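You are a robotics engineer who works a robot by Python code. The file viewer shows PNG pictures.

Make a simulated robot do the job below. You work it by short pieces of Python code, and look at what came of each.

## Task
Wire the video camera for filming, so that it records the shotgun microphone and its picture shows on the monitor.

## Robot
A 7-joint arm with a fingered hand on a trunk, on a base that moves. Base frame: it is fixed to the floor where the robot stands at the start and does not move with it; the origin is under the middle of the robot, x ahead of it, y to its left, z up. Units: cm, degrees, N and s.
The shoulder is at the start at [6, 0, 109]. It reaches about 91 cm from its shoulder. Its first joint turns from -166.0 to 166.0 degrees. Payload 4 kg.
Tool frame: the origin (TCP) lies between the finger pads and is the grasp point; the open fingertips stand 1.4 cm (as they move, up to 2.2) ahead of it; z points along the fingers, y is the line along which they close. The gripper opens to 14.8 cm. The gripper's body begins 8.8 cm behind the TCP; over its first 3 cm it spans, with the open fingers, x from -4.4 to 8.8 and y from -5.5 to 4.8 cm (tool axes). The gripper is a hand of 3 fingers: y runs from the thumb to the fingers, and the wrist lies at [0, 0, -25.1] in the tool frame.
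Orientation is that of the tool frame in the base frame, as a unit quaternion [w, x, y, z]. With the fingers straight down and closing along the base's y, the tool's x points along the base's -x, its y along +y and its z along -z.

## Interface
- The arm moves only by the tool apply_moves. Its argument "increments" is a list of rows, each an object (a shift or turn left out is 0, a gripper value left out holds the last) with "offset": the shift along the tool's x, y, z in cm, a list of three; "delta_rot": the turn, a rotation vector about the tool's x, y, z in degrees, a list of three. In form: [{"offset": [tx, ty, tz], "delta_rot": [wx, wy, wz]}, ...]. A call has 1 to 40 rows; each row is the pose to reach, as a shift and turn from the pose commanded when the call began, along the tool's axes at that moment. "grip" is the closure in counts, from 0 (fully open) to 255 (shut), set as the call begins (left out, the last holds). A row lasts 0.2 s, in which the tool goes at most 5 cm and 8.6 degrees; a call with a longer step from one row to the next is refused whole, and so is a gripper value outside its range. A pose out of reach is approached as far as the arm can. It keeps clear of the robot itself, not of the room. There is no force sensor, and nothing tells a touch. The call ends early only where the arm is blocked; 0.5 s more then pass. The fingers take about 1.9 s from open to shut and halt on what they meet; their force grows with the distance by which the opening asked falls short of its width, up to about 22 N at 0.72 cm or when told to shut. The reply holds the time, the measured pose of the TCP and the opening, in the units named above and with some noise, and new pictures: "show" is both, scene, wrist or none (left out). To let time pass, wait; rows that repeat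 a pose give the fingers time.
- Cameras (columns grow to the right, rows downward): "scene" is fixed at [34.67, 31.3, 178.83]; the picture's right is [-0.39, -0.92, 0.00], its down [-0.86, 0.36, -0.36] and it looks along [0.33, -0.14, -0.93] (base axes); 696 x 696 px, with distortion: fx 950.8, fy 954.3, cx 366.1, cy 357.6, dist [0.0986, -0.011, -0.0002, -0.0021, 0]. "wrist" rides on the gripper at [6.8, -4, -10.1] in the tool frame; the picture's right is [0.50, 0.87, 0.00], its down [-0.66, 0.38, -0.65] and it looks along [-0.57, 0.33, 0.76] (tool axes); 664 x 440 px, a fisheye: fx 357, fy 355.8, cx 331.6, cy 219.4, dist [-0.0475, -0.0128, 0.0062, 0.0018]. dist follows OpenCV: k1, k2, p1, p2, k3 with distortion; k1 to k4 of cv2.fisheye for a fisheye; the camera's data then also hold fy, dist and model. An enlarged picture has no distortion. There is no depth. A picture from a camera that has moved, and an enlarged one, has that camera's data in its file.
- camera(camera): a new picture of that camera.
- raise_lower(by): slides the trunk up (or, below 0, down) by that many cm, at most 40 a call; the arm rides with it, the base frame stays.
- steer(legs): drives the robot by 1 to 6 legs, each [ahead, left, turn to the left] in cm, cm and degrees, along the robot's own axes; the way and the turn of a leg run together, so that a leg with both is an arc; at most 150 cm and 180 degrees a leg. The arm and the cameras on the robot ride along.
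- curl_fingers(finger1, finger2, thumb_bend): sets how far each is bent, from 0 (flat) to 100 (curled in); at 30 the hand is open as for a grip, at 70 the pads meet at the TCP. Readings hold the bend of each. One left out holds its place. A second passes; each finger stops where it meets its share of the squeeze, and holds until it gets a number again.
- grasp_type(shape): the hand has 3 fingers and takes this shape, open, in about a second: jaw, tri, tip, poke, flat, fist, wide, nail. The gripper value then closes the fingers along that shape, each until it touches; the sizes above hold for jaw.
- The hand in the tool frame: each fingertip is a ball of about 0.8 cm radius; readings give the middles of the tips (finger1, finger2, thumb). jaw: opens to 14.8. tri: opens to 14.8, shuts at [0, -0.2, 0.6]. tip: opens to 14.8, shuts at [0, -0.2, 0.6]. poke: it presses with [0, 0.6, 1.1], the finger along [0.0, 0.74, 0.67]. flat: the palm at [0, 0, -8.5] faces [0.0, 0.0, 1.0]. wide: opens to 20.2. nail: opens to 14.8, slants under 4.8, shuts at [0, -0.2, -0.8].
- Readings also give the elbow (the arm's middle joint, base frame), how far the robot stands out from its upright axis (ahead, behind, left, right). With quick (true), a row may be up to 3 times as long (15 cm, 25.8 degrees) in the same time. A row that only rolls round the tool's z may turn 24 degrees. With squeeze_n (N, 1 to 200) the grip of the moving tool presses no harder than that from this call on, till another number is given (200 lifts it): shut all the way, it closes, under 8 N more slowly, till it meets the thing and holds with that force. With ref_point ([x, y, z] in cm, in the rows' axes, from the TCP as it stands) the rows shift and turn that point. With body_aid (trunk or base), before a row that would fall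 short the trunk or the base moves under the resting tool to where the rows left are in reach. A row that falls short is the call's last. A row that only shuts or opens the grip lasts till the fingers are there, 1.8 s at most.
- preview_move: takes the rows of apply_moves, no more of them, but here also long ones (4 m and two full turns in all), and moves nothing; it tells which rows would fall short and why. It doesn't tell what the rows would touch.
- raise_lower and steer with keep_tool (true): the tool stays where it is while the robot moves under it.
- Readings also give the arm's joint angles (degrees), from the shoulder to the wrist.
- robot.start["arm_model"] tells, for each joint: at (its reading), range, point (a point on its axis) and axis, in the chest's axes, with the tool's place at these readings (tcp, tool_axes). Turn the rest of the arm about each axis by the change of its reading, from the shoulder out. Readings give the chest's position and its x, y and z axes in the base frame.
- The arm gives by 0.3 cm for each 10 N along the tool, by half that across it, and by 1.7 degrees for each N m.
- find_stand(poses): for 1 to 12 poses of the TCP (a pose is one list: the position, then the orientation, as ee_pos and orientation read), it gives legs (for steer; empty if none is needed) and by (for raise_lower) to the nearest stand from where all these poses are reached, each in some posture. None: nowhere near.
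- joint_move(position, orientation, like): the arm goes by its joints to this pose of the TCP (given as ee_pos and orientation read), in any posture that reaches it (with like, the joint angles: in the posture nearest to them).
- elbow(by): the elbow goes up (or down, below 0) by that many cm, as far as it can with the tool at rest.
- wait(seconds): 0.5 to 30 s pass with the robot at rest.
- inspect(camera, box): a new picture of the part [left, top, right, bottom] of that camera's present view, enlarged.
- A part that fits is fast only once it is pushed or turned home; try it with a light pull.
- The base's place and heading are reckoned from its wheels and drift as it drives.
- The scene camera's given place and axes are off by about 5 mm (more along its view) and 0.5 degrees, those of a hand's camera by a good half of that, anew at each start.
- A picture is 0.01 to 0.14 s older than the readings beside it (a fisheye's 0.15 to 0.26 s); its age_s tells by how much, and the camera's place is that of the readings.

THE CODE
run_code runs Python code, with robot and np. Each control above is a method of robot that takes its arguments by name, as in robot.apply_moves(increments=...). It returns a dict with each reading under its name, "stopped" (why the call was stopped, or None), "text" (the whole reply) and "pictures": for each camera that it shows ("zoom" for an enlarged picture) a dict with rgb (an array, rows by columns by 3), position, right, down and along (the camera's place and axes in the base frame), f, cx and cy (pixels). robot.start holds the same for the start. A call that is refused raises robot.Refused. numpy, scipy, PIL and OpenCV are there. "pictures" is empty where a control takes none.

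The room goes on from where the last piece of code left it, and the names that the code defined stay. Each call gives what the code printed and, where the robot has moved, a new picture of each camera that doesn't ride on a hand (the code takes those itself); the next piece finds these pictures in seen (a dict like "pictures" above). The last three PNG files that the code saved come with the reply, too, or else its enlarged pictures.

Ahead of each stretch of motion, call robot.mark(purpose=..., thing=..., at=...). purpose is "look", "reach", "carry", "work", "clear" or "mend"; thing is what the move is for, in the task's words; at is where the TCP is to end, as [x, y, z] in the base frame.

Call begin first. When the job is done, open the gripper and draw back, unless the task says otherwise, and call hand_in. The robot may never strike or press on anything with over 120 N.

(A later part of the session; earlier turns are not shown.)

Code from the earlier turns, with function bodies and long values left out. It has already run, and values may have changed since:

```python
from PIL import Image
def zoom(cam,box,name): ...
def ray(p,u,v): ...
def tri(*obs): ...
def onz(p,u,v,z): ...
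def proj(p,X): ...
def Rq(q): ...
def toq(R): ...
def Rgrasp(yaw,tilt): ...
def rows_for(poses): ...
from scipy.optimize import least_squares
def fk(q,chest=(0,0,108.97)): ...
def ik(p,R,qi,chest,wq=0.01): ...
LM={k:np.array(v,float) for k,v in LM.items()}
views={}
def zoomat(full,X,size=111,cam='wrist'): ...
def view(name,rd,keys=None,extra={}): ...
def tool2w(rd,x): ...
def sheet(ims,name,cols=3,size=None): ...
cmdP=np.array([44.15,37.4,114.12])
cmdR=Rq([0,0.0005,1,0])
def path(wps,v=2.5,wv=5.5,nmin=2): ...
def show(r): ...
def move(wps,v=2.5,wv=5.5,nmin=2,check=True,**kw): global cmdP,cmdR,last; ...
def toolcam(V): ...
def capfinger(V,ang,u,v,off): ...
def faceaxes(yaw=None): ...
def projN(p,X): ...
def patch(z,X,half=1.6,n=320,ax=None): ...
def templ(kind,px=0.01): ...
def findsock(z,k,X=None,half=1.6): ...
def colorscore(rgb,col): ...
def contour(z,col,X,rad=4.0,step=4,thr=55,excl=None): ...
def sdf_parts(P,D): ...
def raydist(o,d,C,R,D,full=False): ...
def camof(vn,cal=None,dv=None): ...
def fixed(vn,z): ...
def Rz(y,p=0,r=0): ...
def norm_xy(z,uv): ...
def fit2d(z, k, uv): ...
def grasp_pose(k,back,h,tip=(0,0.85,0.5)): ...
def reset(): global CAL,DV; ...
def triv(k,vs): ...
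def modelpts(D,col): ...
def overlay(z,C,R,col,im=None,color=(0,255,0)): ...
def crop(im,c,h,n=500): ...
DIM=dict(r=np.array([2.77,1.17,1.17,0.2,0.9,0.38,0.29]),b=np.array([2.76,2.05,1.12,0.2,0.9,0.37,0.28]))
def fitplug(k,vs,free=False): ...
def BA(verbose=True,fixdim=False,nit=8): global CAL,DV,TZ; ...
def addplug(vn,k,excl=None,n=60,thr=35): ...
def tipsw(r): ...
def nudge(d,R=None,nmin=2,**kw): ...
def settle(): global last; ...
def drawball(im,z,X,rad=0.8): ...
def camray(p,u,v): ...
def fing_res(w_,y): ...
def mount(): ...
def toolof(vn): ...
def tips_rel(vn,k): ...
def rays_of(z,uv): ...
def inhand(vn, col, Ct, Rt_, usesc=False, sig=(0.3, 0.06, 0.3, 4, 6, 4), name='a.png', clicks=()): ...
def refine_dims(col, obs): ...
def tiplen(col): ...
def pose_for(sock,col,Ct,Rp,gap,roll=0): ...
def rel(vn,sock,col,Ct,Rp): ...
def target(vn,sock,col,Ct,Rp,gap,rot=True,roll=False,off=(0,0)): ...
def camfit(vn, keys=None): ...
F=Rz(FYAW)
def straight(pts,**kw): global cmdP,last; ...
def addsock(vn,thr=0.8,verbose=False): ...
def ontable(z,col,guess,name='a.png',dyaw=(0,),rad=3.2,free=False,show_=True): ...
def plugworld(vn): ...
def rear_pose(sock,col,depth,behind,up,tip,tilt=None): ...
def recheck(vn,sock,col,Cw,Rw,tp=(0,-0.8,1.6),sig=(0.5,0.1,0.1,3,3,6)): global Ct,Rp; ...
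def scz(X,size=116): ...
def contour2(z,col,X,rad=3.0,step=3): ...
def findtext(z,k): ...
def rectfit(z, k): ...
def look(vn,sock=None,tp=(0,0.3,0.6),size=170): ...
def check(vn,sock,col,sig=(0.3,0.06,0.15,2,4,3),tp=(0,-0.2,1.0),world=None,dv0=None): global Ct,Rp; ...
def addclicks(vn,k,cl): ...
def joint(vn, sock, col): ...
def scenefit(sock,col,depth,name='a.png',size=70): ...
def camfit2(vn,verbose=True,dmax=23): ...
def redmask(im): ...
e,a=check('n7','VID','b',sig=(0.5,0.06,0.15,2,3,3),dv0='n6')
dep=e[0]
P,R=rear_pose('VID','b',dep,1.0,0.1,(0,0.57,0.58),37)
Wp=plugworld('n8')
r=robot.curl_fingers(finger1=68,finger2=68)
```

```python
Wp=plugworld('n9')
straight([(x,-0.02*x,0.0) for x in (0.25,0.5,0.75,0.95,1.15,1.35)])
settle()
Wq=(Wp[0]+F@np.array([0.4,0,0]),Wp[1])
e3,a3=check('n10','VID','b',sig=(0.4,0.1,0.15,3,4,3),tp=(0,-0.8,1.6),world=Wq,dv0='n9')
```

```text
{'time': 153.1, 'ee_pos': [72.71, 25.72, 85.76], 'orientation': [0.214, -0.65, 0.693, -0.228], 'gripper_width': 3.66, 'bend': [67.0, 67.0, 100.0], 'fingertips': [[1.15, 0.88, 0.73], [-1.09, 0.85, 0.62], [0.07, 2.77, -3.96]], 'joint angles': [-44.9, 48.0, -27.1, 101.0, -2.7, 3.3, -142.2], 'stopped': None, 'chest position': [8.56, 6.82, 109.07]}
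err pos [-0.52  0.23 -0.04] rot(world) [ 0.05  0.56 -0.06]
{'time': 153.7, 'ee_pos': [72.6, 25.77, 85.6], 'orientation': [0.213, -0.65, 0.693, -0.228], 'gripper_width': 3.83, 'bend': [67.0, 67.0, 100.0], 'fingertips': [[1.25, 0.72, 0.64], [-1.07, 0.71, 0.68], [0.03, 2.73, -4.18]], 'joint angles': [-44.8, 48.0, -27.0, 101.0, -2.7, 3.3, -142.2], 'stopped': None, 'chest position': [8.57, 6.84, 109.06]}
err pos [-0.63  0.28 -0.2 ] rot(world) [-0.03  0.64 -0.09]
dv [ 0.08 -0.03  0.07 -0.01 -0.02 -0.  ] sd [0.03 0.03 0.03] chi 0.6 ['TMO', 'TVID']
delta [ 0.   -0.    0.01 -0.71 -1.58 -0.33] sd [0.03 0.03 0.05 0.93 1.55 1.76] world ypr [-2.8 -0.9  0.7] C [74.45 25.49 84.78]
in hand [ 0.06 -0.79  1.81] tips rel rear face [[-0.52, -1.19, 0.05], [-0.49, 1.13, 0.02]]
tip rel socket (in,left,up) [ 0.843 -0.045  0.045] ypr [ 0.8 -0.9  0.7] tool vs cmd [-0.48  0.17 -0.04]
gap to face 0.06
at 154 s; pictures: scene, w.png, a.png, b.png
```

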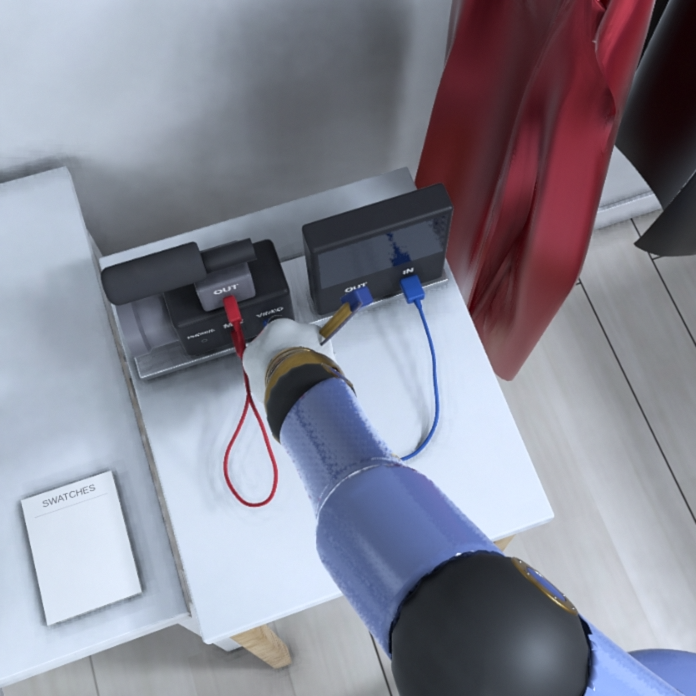

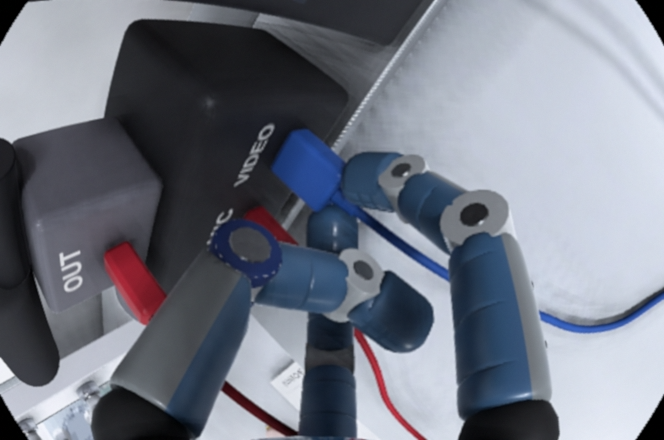

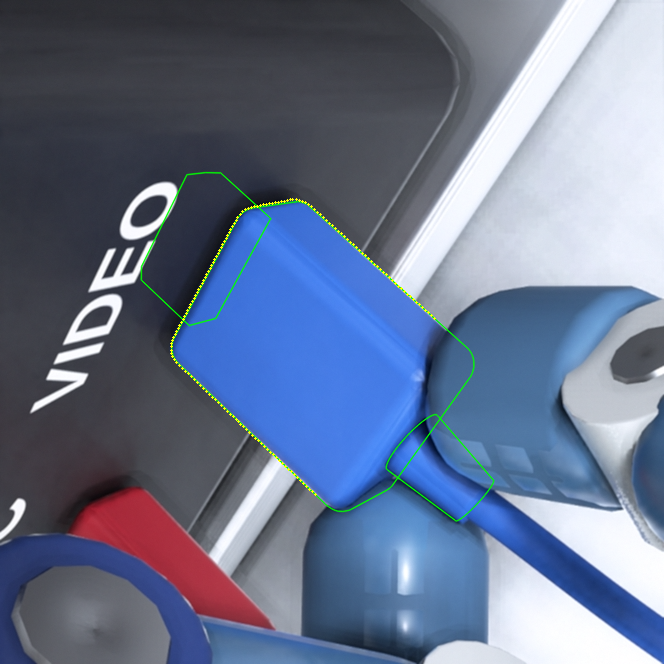

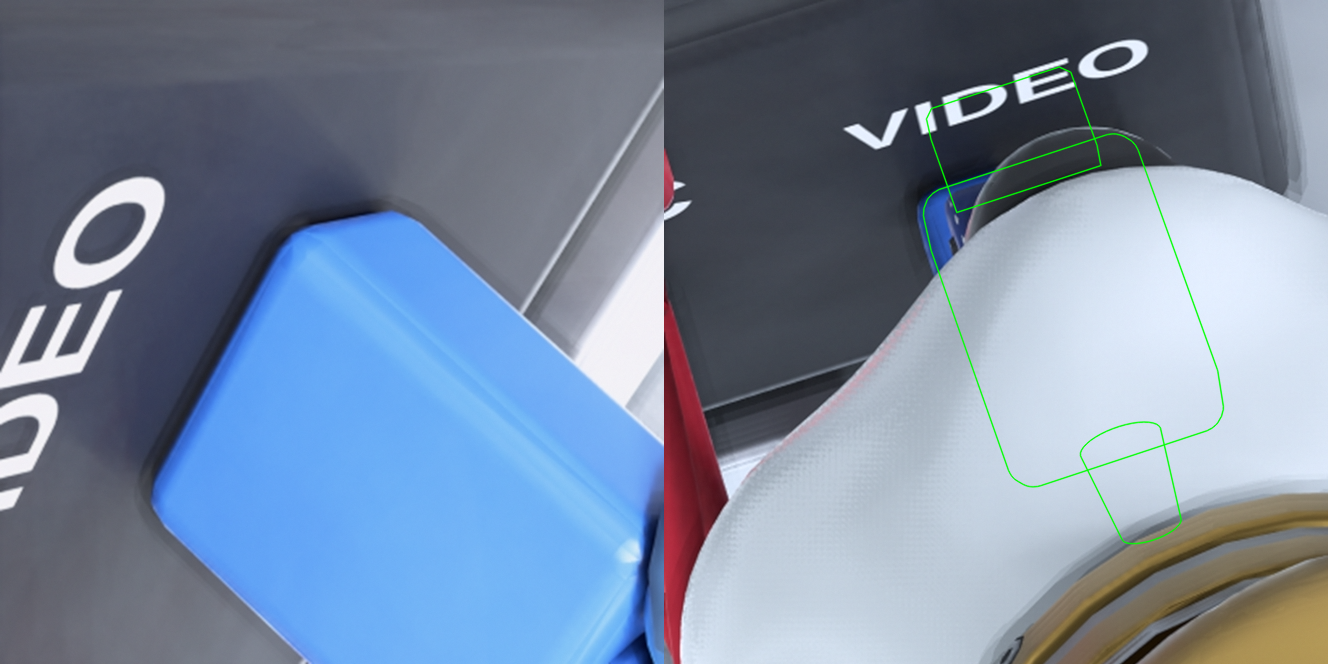

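```python
Wp=plugworld('n10')
e3,a3=check('n11','VID','b',sig=(0.4,0.1,0.15,3,4,3),tp=(0,-0.8,1.6),world=Wp,dv0='n10')
zs=scz(LM['VID']+[-0.3,0.6,0],30)
def poseV(gap):
    return LM['VID']-F[:,0]*(gap+DIM['b'][0]/2),F
sheet([overlay(zs,*poseV(0.0),'b')[:664,:664],overlay(zs,*poseV(0.15),'b')[:664,:664]],'c.png',2)
```

```text
dv [ 0.07 -0.03  0.07 -0.   -0.02 -0.  ] sd [0.03 0.03 0.03] chi 0.6 ['TMO', 'TVID']
delta [-0.   -0.    0.01 -0.21 -0.33 -0.38] sd [0.03 0.03 0.05 0.94 1.55 1.8 ] world ypr [-3.  -1.2  0.3] C [74.45 25.49 84.78]
in hand [ 0.06 -0.79  1.8 ] tips rel rear face [[-0.52, -1.18, 0.04], [-0.48, 1.14, 0.02]]
tip rel socket (in,left,up) [ 0.838 -0.056  0.064] ypr [ 0.6 -1.2  0.3] tool vs cmd [-0.48  0.17 -0.03]
gap to face 0.06
at 154 s; pictures: a.png, b.png, c.png
```

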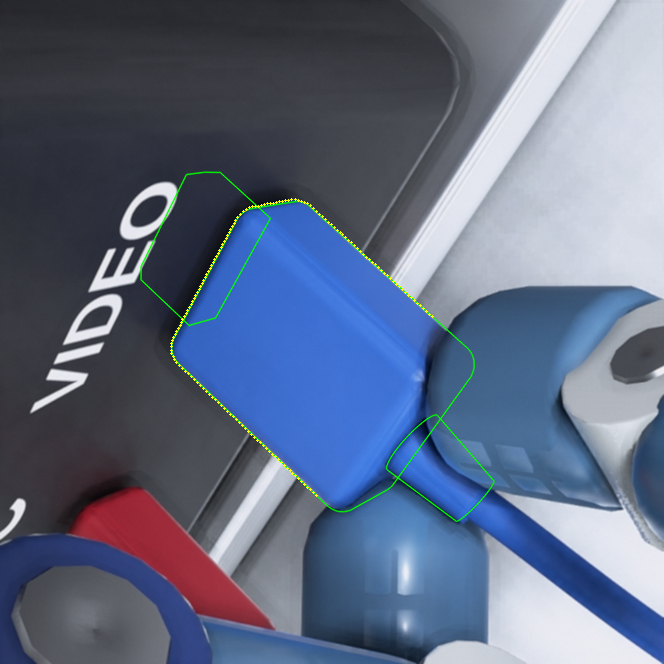

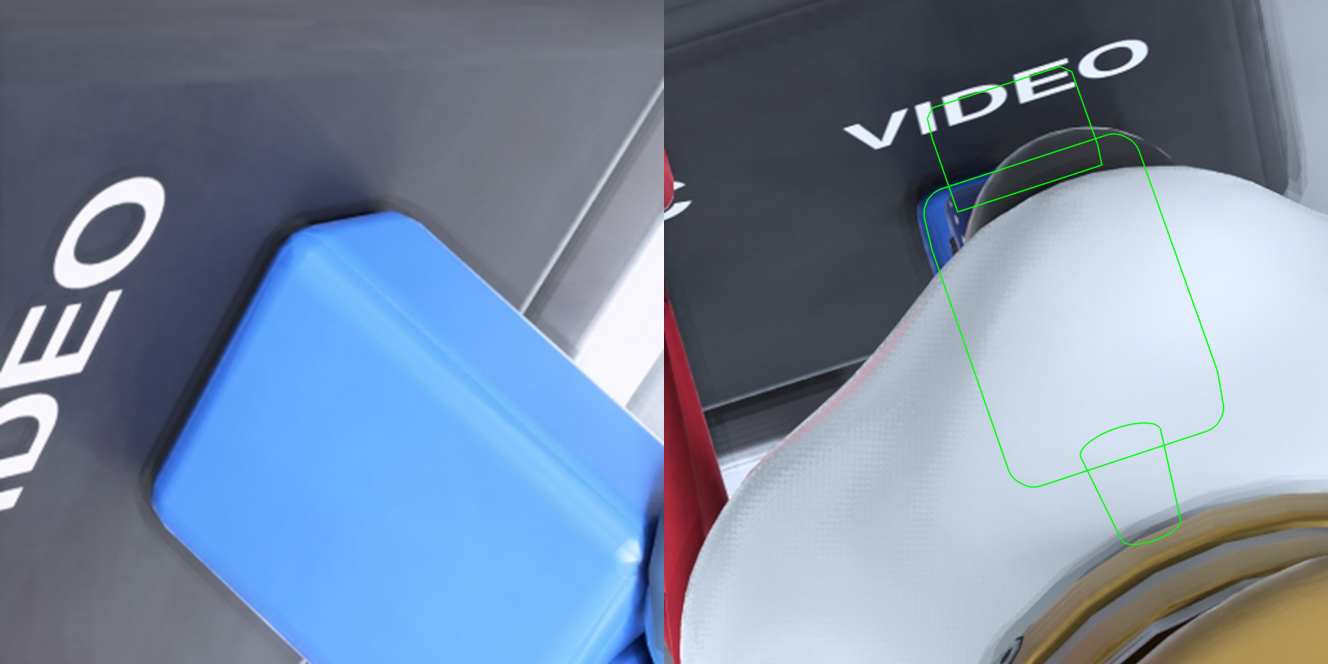

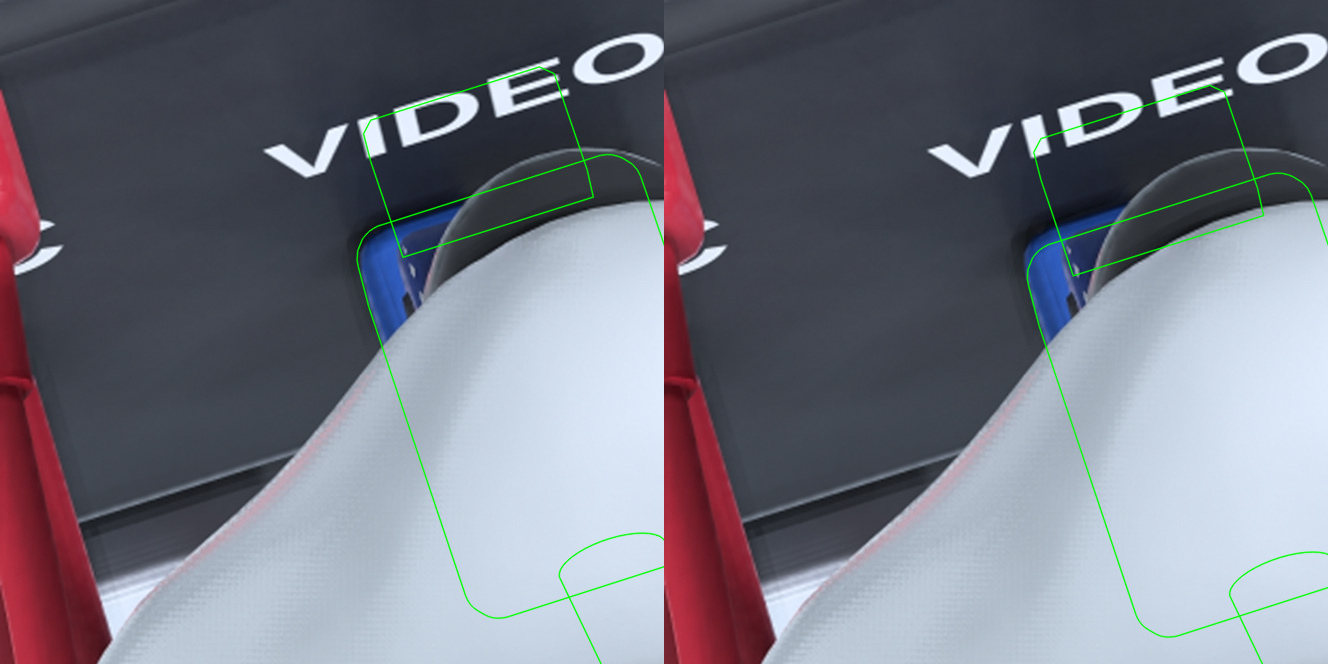

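```python
P0=cmdP.copy()
Pend=P0+F@np.array([-13,-8,16])
robot.mark(purpose='clear',thing='blue plug in the camera VIDEO socket',at=list(Pend.round(2)))
r=move([(P0+F@np.array([-1.4,0,0]),cmdR),(P0+F@np.array([-2.2,-0.1,1.2]),cmdR),(P0+F@np.array([-3.6,-1.0,3.4]),cmdR),(P0+F@np.array([-7,-4.2,8]),cmdR)],v=1.4,show='wrist')
Image.fromarray(r['pictures']['wrist']['rgb']).save('w.png')
```

```text
{'time': 156.3, 'ee_pos': [65.89, 21.94, 93.65], 'orientation': [0.215, -0.649, 0.692, -0.23], 'gripper_width': 3.73, 'bend': [68.0, 68.0, 100.0], 'fingertips': [[1.03, 0.63, 0.54], [-1.02, 0.6, 0.62], [-0.02, 2.75, -4.04]], 'joint angles': [-54.3, 30.1, -36.4, 119.0, -7.4, 3.3, -142.1], 'stopped': None, 'chest position': [8.8, 6.81, 109.07]}
err pos [-0.09  0.2  -0.15] rot(world) [-0.04  0.29 -0.09]
at 156 s; pictures: scene, w.png
```

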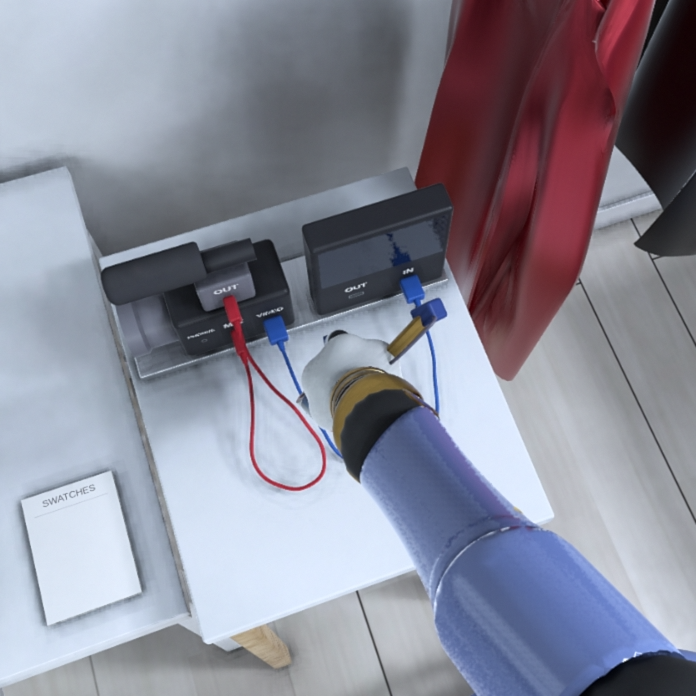

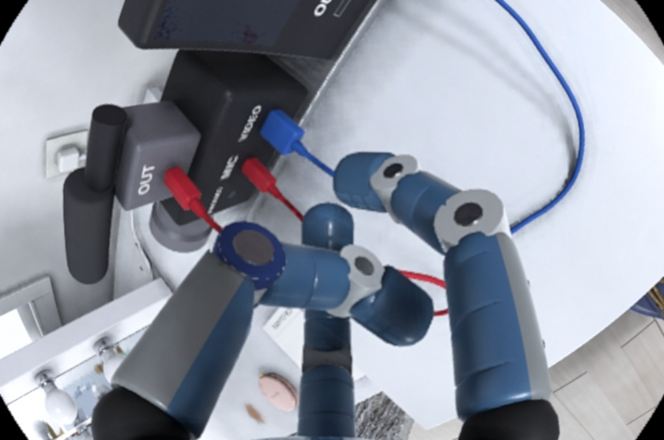

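```python
scenefit('VID','b',0.88,'s1.png');scenefit('IN','b',0.88,'s2.png');scenefit('OUT','r',1.3,'s3.png')
ims=[np.array(Image.open(n).convert('RGB'))[:664,:664] for n in('s1.png','s2.png','s3.png')]
sheet(ims,'a.png',3)
zz=[robot.inspect(camera='wrist',box=b)['pictures']['zoom']['rgb'] for b in([240,90,320,170],[220,135,300,215],[140,145,220,225])]
sheet([np.array(Image.fromarray(z).resize((664,664))) for z in zz],'b.png',3)
import os
for n in('s1.png','s2.png','s3.png'): os.remove(n)
```

```text
VID gap,yaw,pitch,roll,lat [ 0.01  0.57  0.13  2.28 -0.02] 289
IN gap,yaw,pitch,roll,lat [0.02 0.56 0.62 2.38 0.  ] 279
OUT gap,yaw,pitch,roll,lat [ 0.02 -0.8  -0.69 -9.17  0.  ] 253
at 156 s; pictures: a.png, b.png
```

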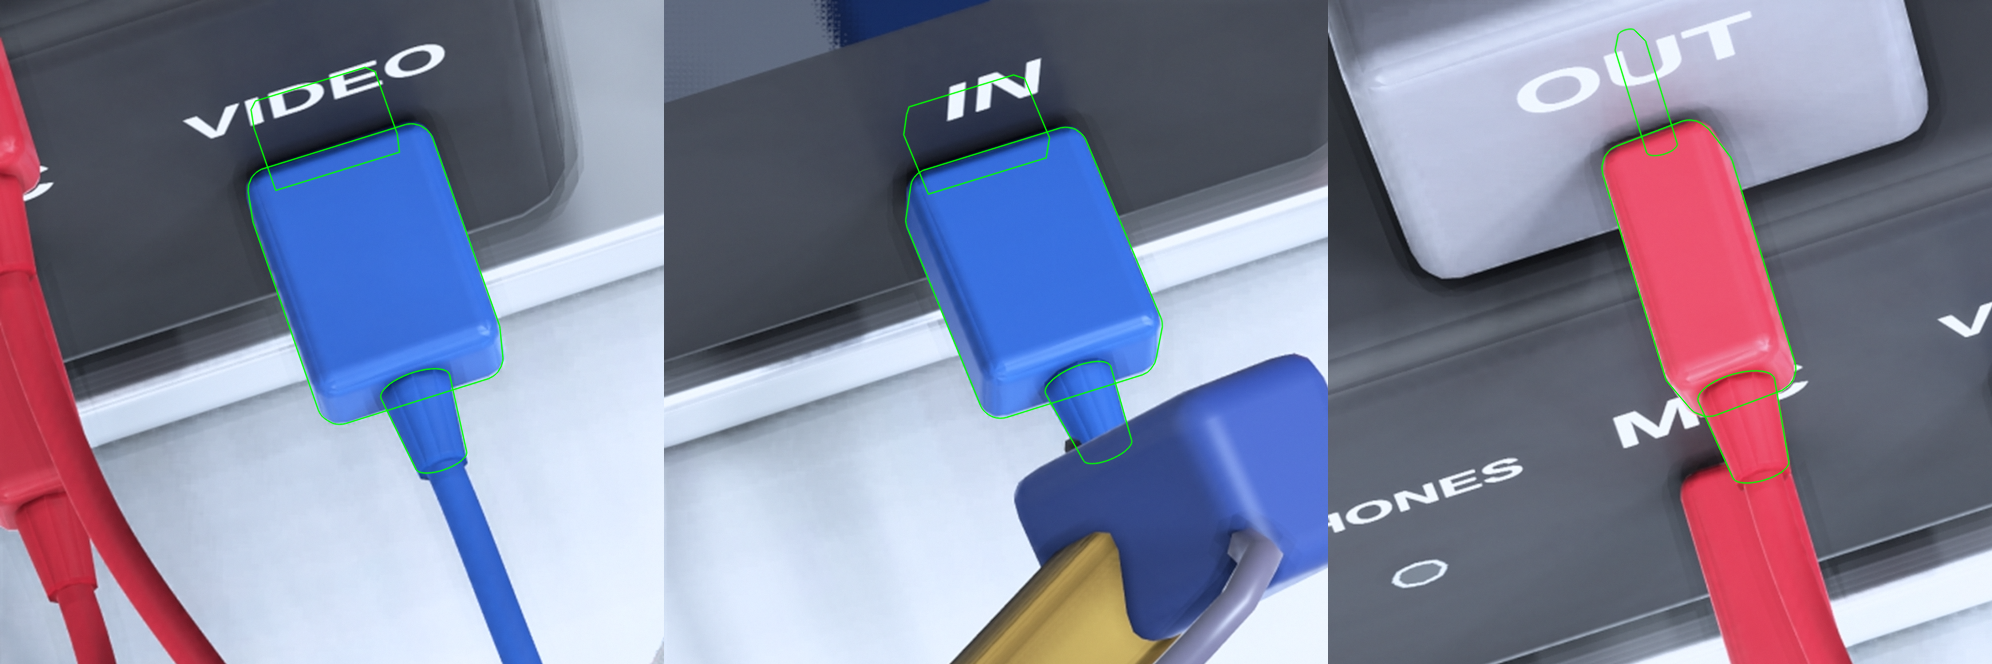

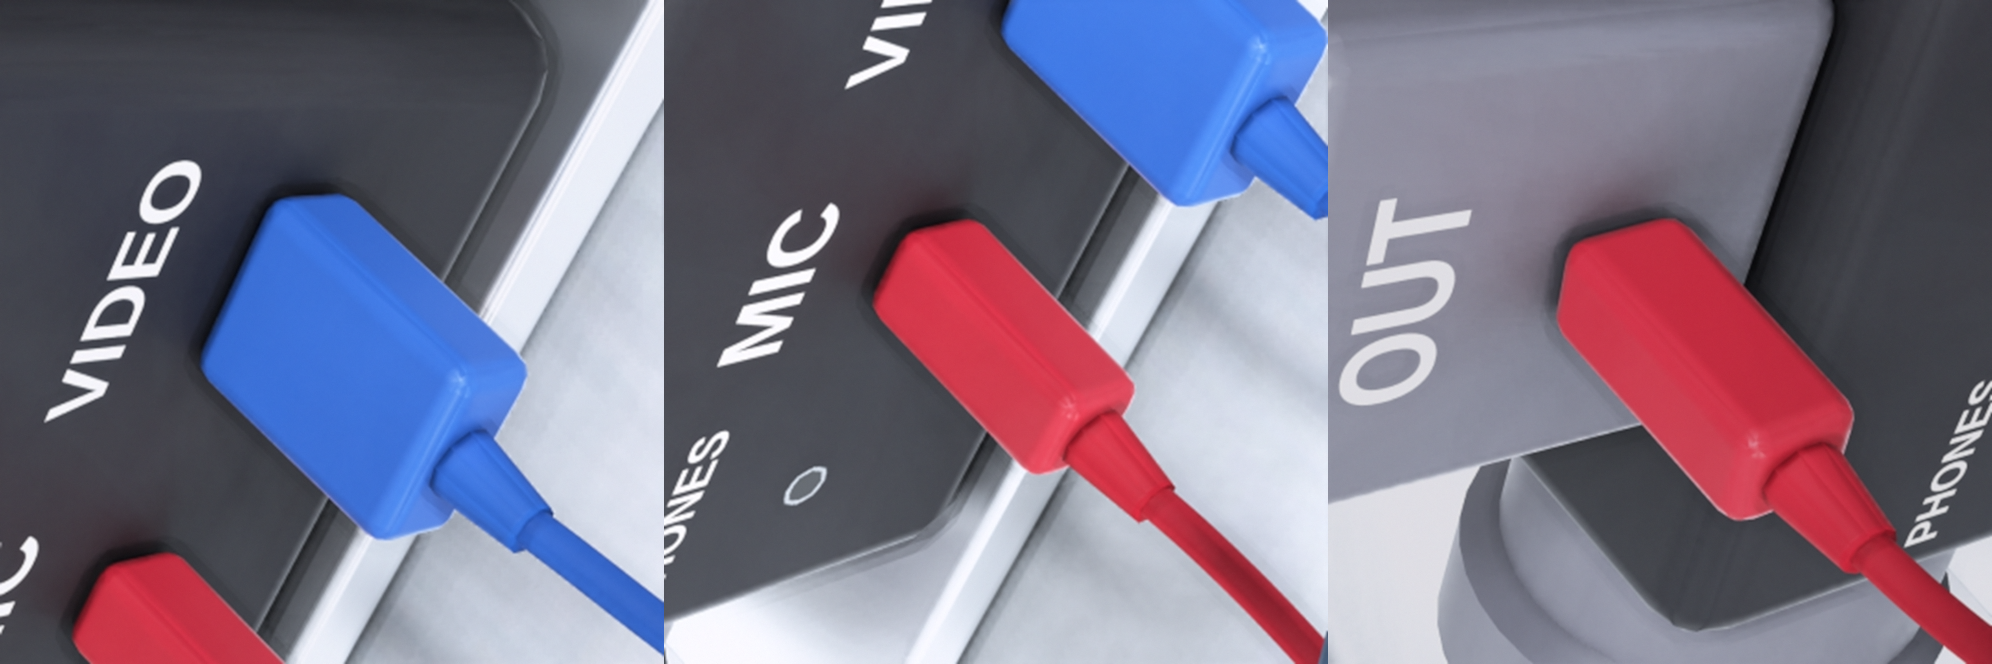

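```python
r=move([(Pend+F@np.array([0,-1,3]),cmdR)],v=2.2,grip=0)
if r is not None and min(r['bend'])>33 or max(r['bend'])>33:
    r=robot.wait(seconds=0.8);last=r;show(r)
zs=scz(LM['MIC']-[1.8,0,0],70)
im=overlay(zs,LM['MIC']-F[:,0]*(DIM['r'][0]/2),F,'r')
Image.fromarray(im).save('a.png')
scenefit('VID','b',0.88,'b.png');scenefit('IN','b',0.88,'b.png');scenefit('OUT','r',1.3,'b.png')
Image.fromarray(robot.camera(camera='wrist')['pictures']['wrist']['rgb']).save('b.png')
```

```text
{'time': 158.4, 'ee_pos': [59.76, 17.42, 104.49], 'orientation': [0.216, -0.649, 0.692, -0.231], 'gripper_width': 14.8, 'bend': [30.0, 30.0, 30.0], 'fingertips': [[7.07, 4.16, 0.58], [-7.03, 4.07, 0.6], [-0.05, -8.24, 0.62]], 'joint angles': [-93.6, 6.8, -75.9, 127.6, -24.0, 17.8, -135.8], 'stopped': None, 'chest position': [8.8, 6.9, 108.94]}
err pos [ 0.07  0.09 -0.31] rot(world) [-0.04  0.13 -0.09]
VID gap,yaw,pitch,roll,lat [ 0.01  0.59  0.14  2.27 -0.02] 288
IN gap,yaw,pitch,roll,lat [ 0.01  0.44  0.6   1.49 -0.01] 122
OUT gap,yaw,pitch,roll,lat [ 0.02 -0.77 -0.64 -9.14  0.  ] 252
at 158 s; pictures: scene, a.png, b.png
```

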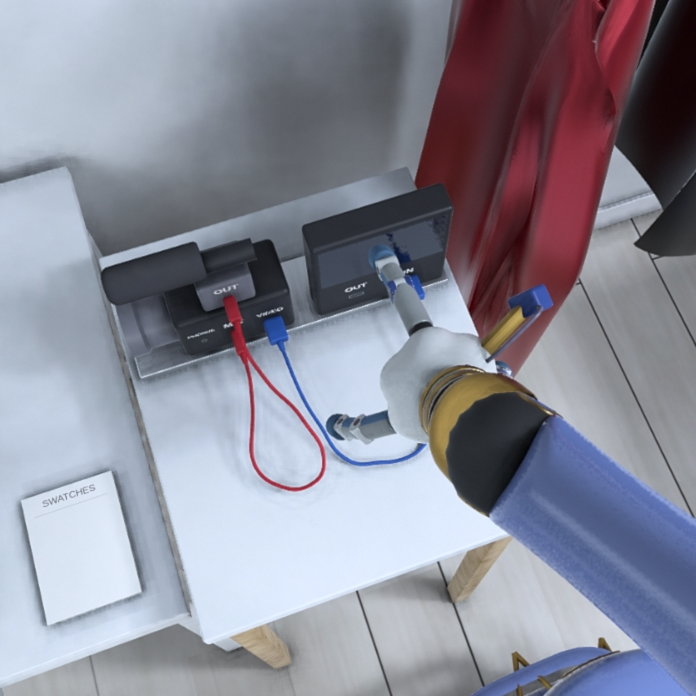

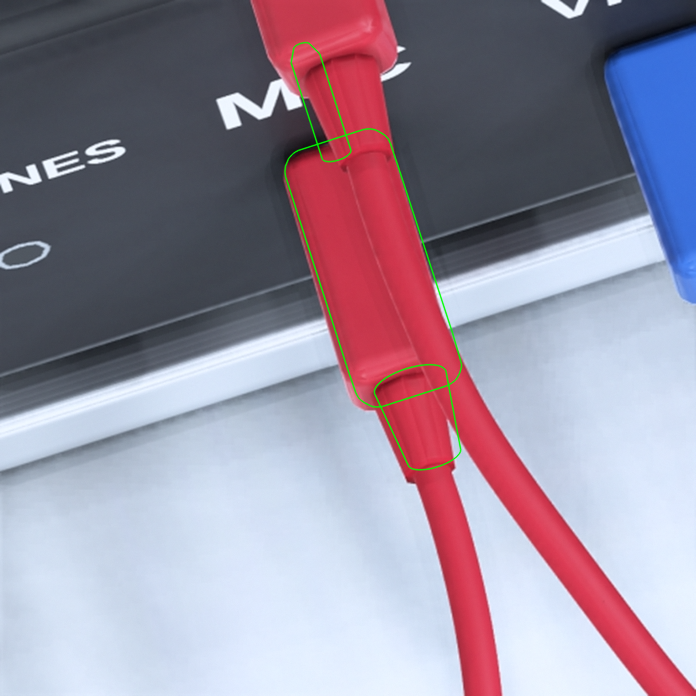

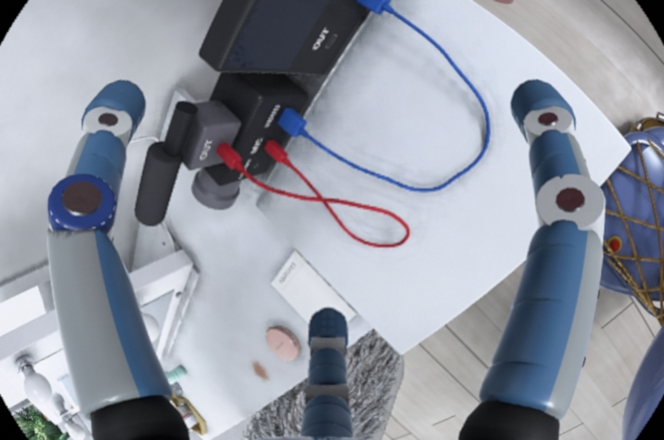

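```python
V=view('f1',last,keys=[k for k in LM],extra=dict(m=(LM['MIC']-[1.5,0,0],70),o=(LM['OUT']-[1.5,0,0],70),v=(LM['VID']-[1.5,0,0],70)))
addsock('f1');camfit2('f1',False,dmax=40);camfit2('f1',True,dmax=40)
def bothfit(sock,col,zl):
    D=DIM[col]
    def pose(p):
        R=F@Rz(p[1],p[2],p[3]);return LM[sock]+F@np.array([0,p[4],0])-R[:,0]*(p[0]+D[0]/2),R
    x=np.array([0.05,0,0,0,0.]);rr=[rays_of(z,contour2(z,col,pose(x)[0])) for z in zl]
    for tol,fs in((0.2,0.05),(0.07,0.02)):
        sel=[]
        for o,d in rr:
            e,Pp=raydist(o,d,*pose(x),D,True);sel.append((o,d[(abs(e)<tol)&(Pp[:,0]>-D[0]/2-0.3)]))
        def f(p):
            out=[p[1:]/np.array([4,3,8,.03])]
            for o,d in sel:
                e=raydist(o,d,*pose(p),D)+0.005;out.append(np.sign(e)*fs*np.sqrt(np.log1p((e/fs)**2))/0.08)
            return np.concatenate(out)
        x=least_squares(f,x,x_scale=[.1,2,2,2,.05],max_nfev=20).x
    print(sock,'gap,yaw,pitch,roll,lat',x.round(2),[len(s[1]) for s in sel]);return [overlay(z,*pose(x),col)[:664,:664] for z in zl]
ims=bothfit('MIC','r',[fixed('f1',V['z']['m']),scz(LM['MIC']-[1.8,0,0],70),fixed('n9',views['n9']['z']['t'])])
bothfit('MIC','r',[fixed('f1',V['z']['m'])])
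bothfit('OUT','r',[fixed('f1',V['z']['o'])]);bothfit('VID','b',[fixed('f1',V['z']['v'])])
sheet(ims,'a.png',3)
```

```text
dv [-0.02  0.03  0.04  0.06 -0.04 -0.  ] sd [0.05 0.06 0.04] chi 6.3 ['MOUT', 'TOUT', 'TMO', 'TMIC', 'TVID']
MIC gap,yaw,pitch,roll,lat [ 0.02 -1.32 -1.13 -3.39  0.  ] [130, 183, 104]
MIC gap,yaw,pitch,roll,lat [ 0.02 -1.09 -0.57 -3.67 -0.  ] [129]
OUT gap,yaw,pitch,roll,lat [ 0.02 -0.99 -1.12 -5.36 -0.01] [153]
VID gap,yaw,pitch,roll,lat [ 0.01  1.34  0.74  0.75 -0.02] [170]
at 158 s; pictures: w.png, a.png
```

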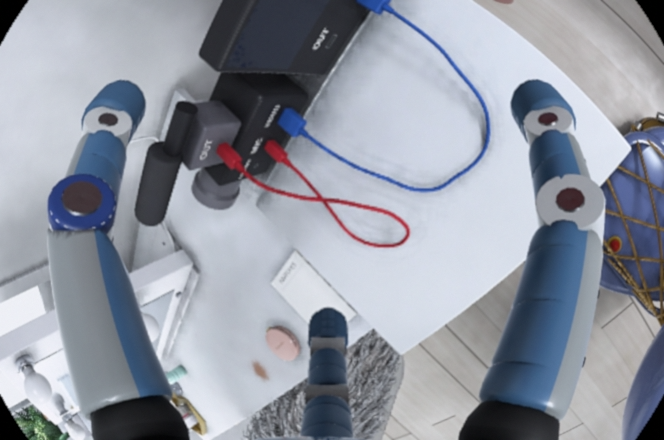

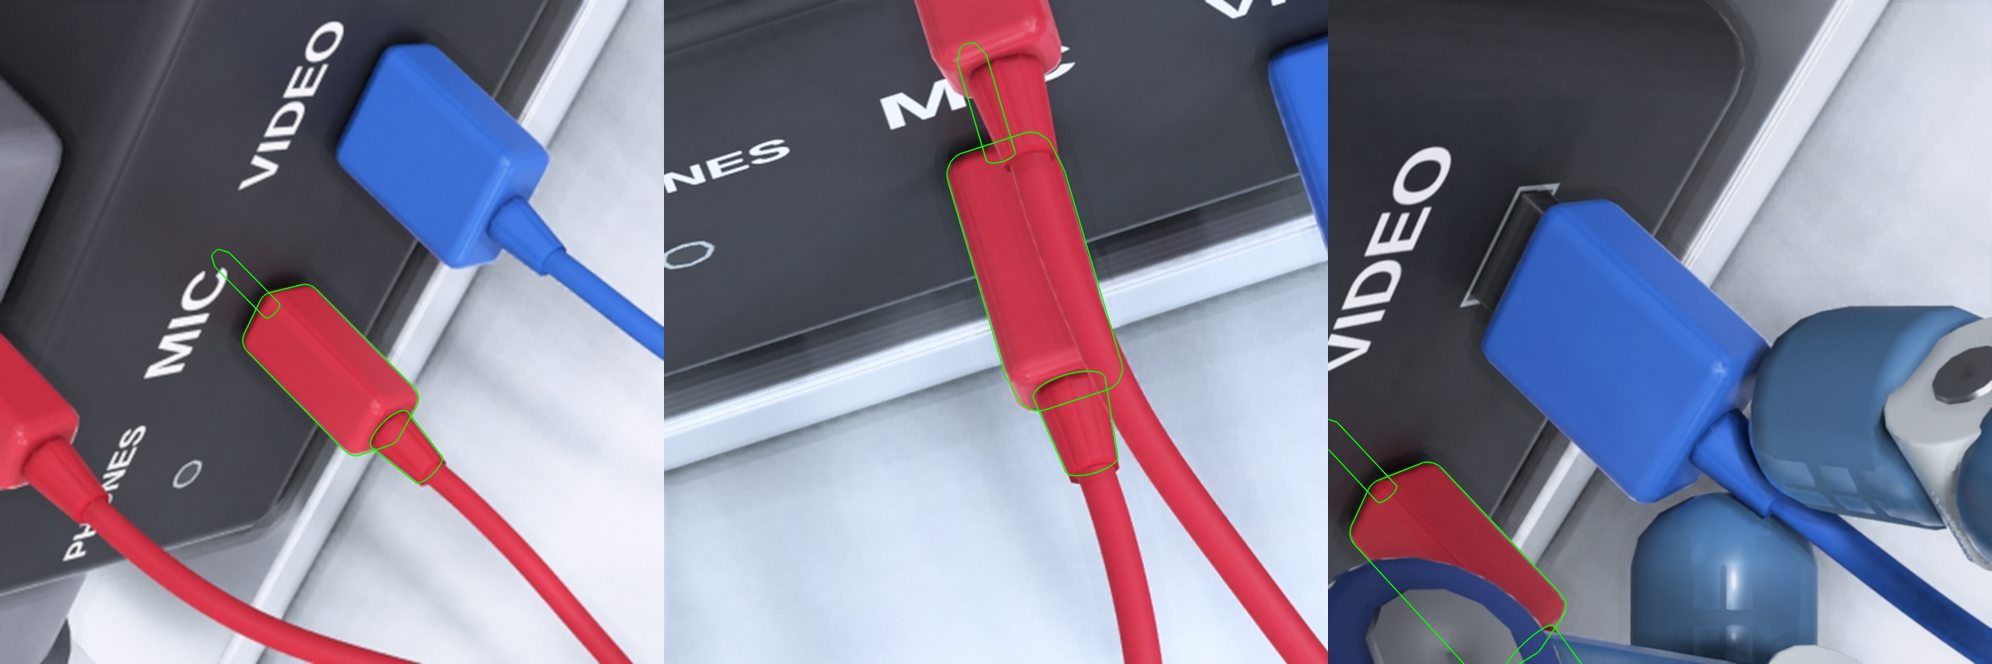

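Request:
hand_in()

```text
Handed in.
```

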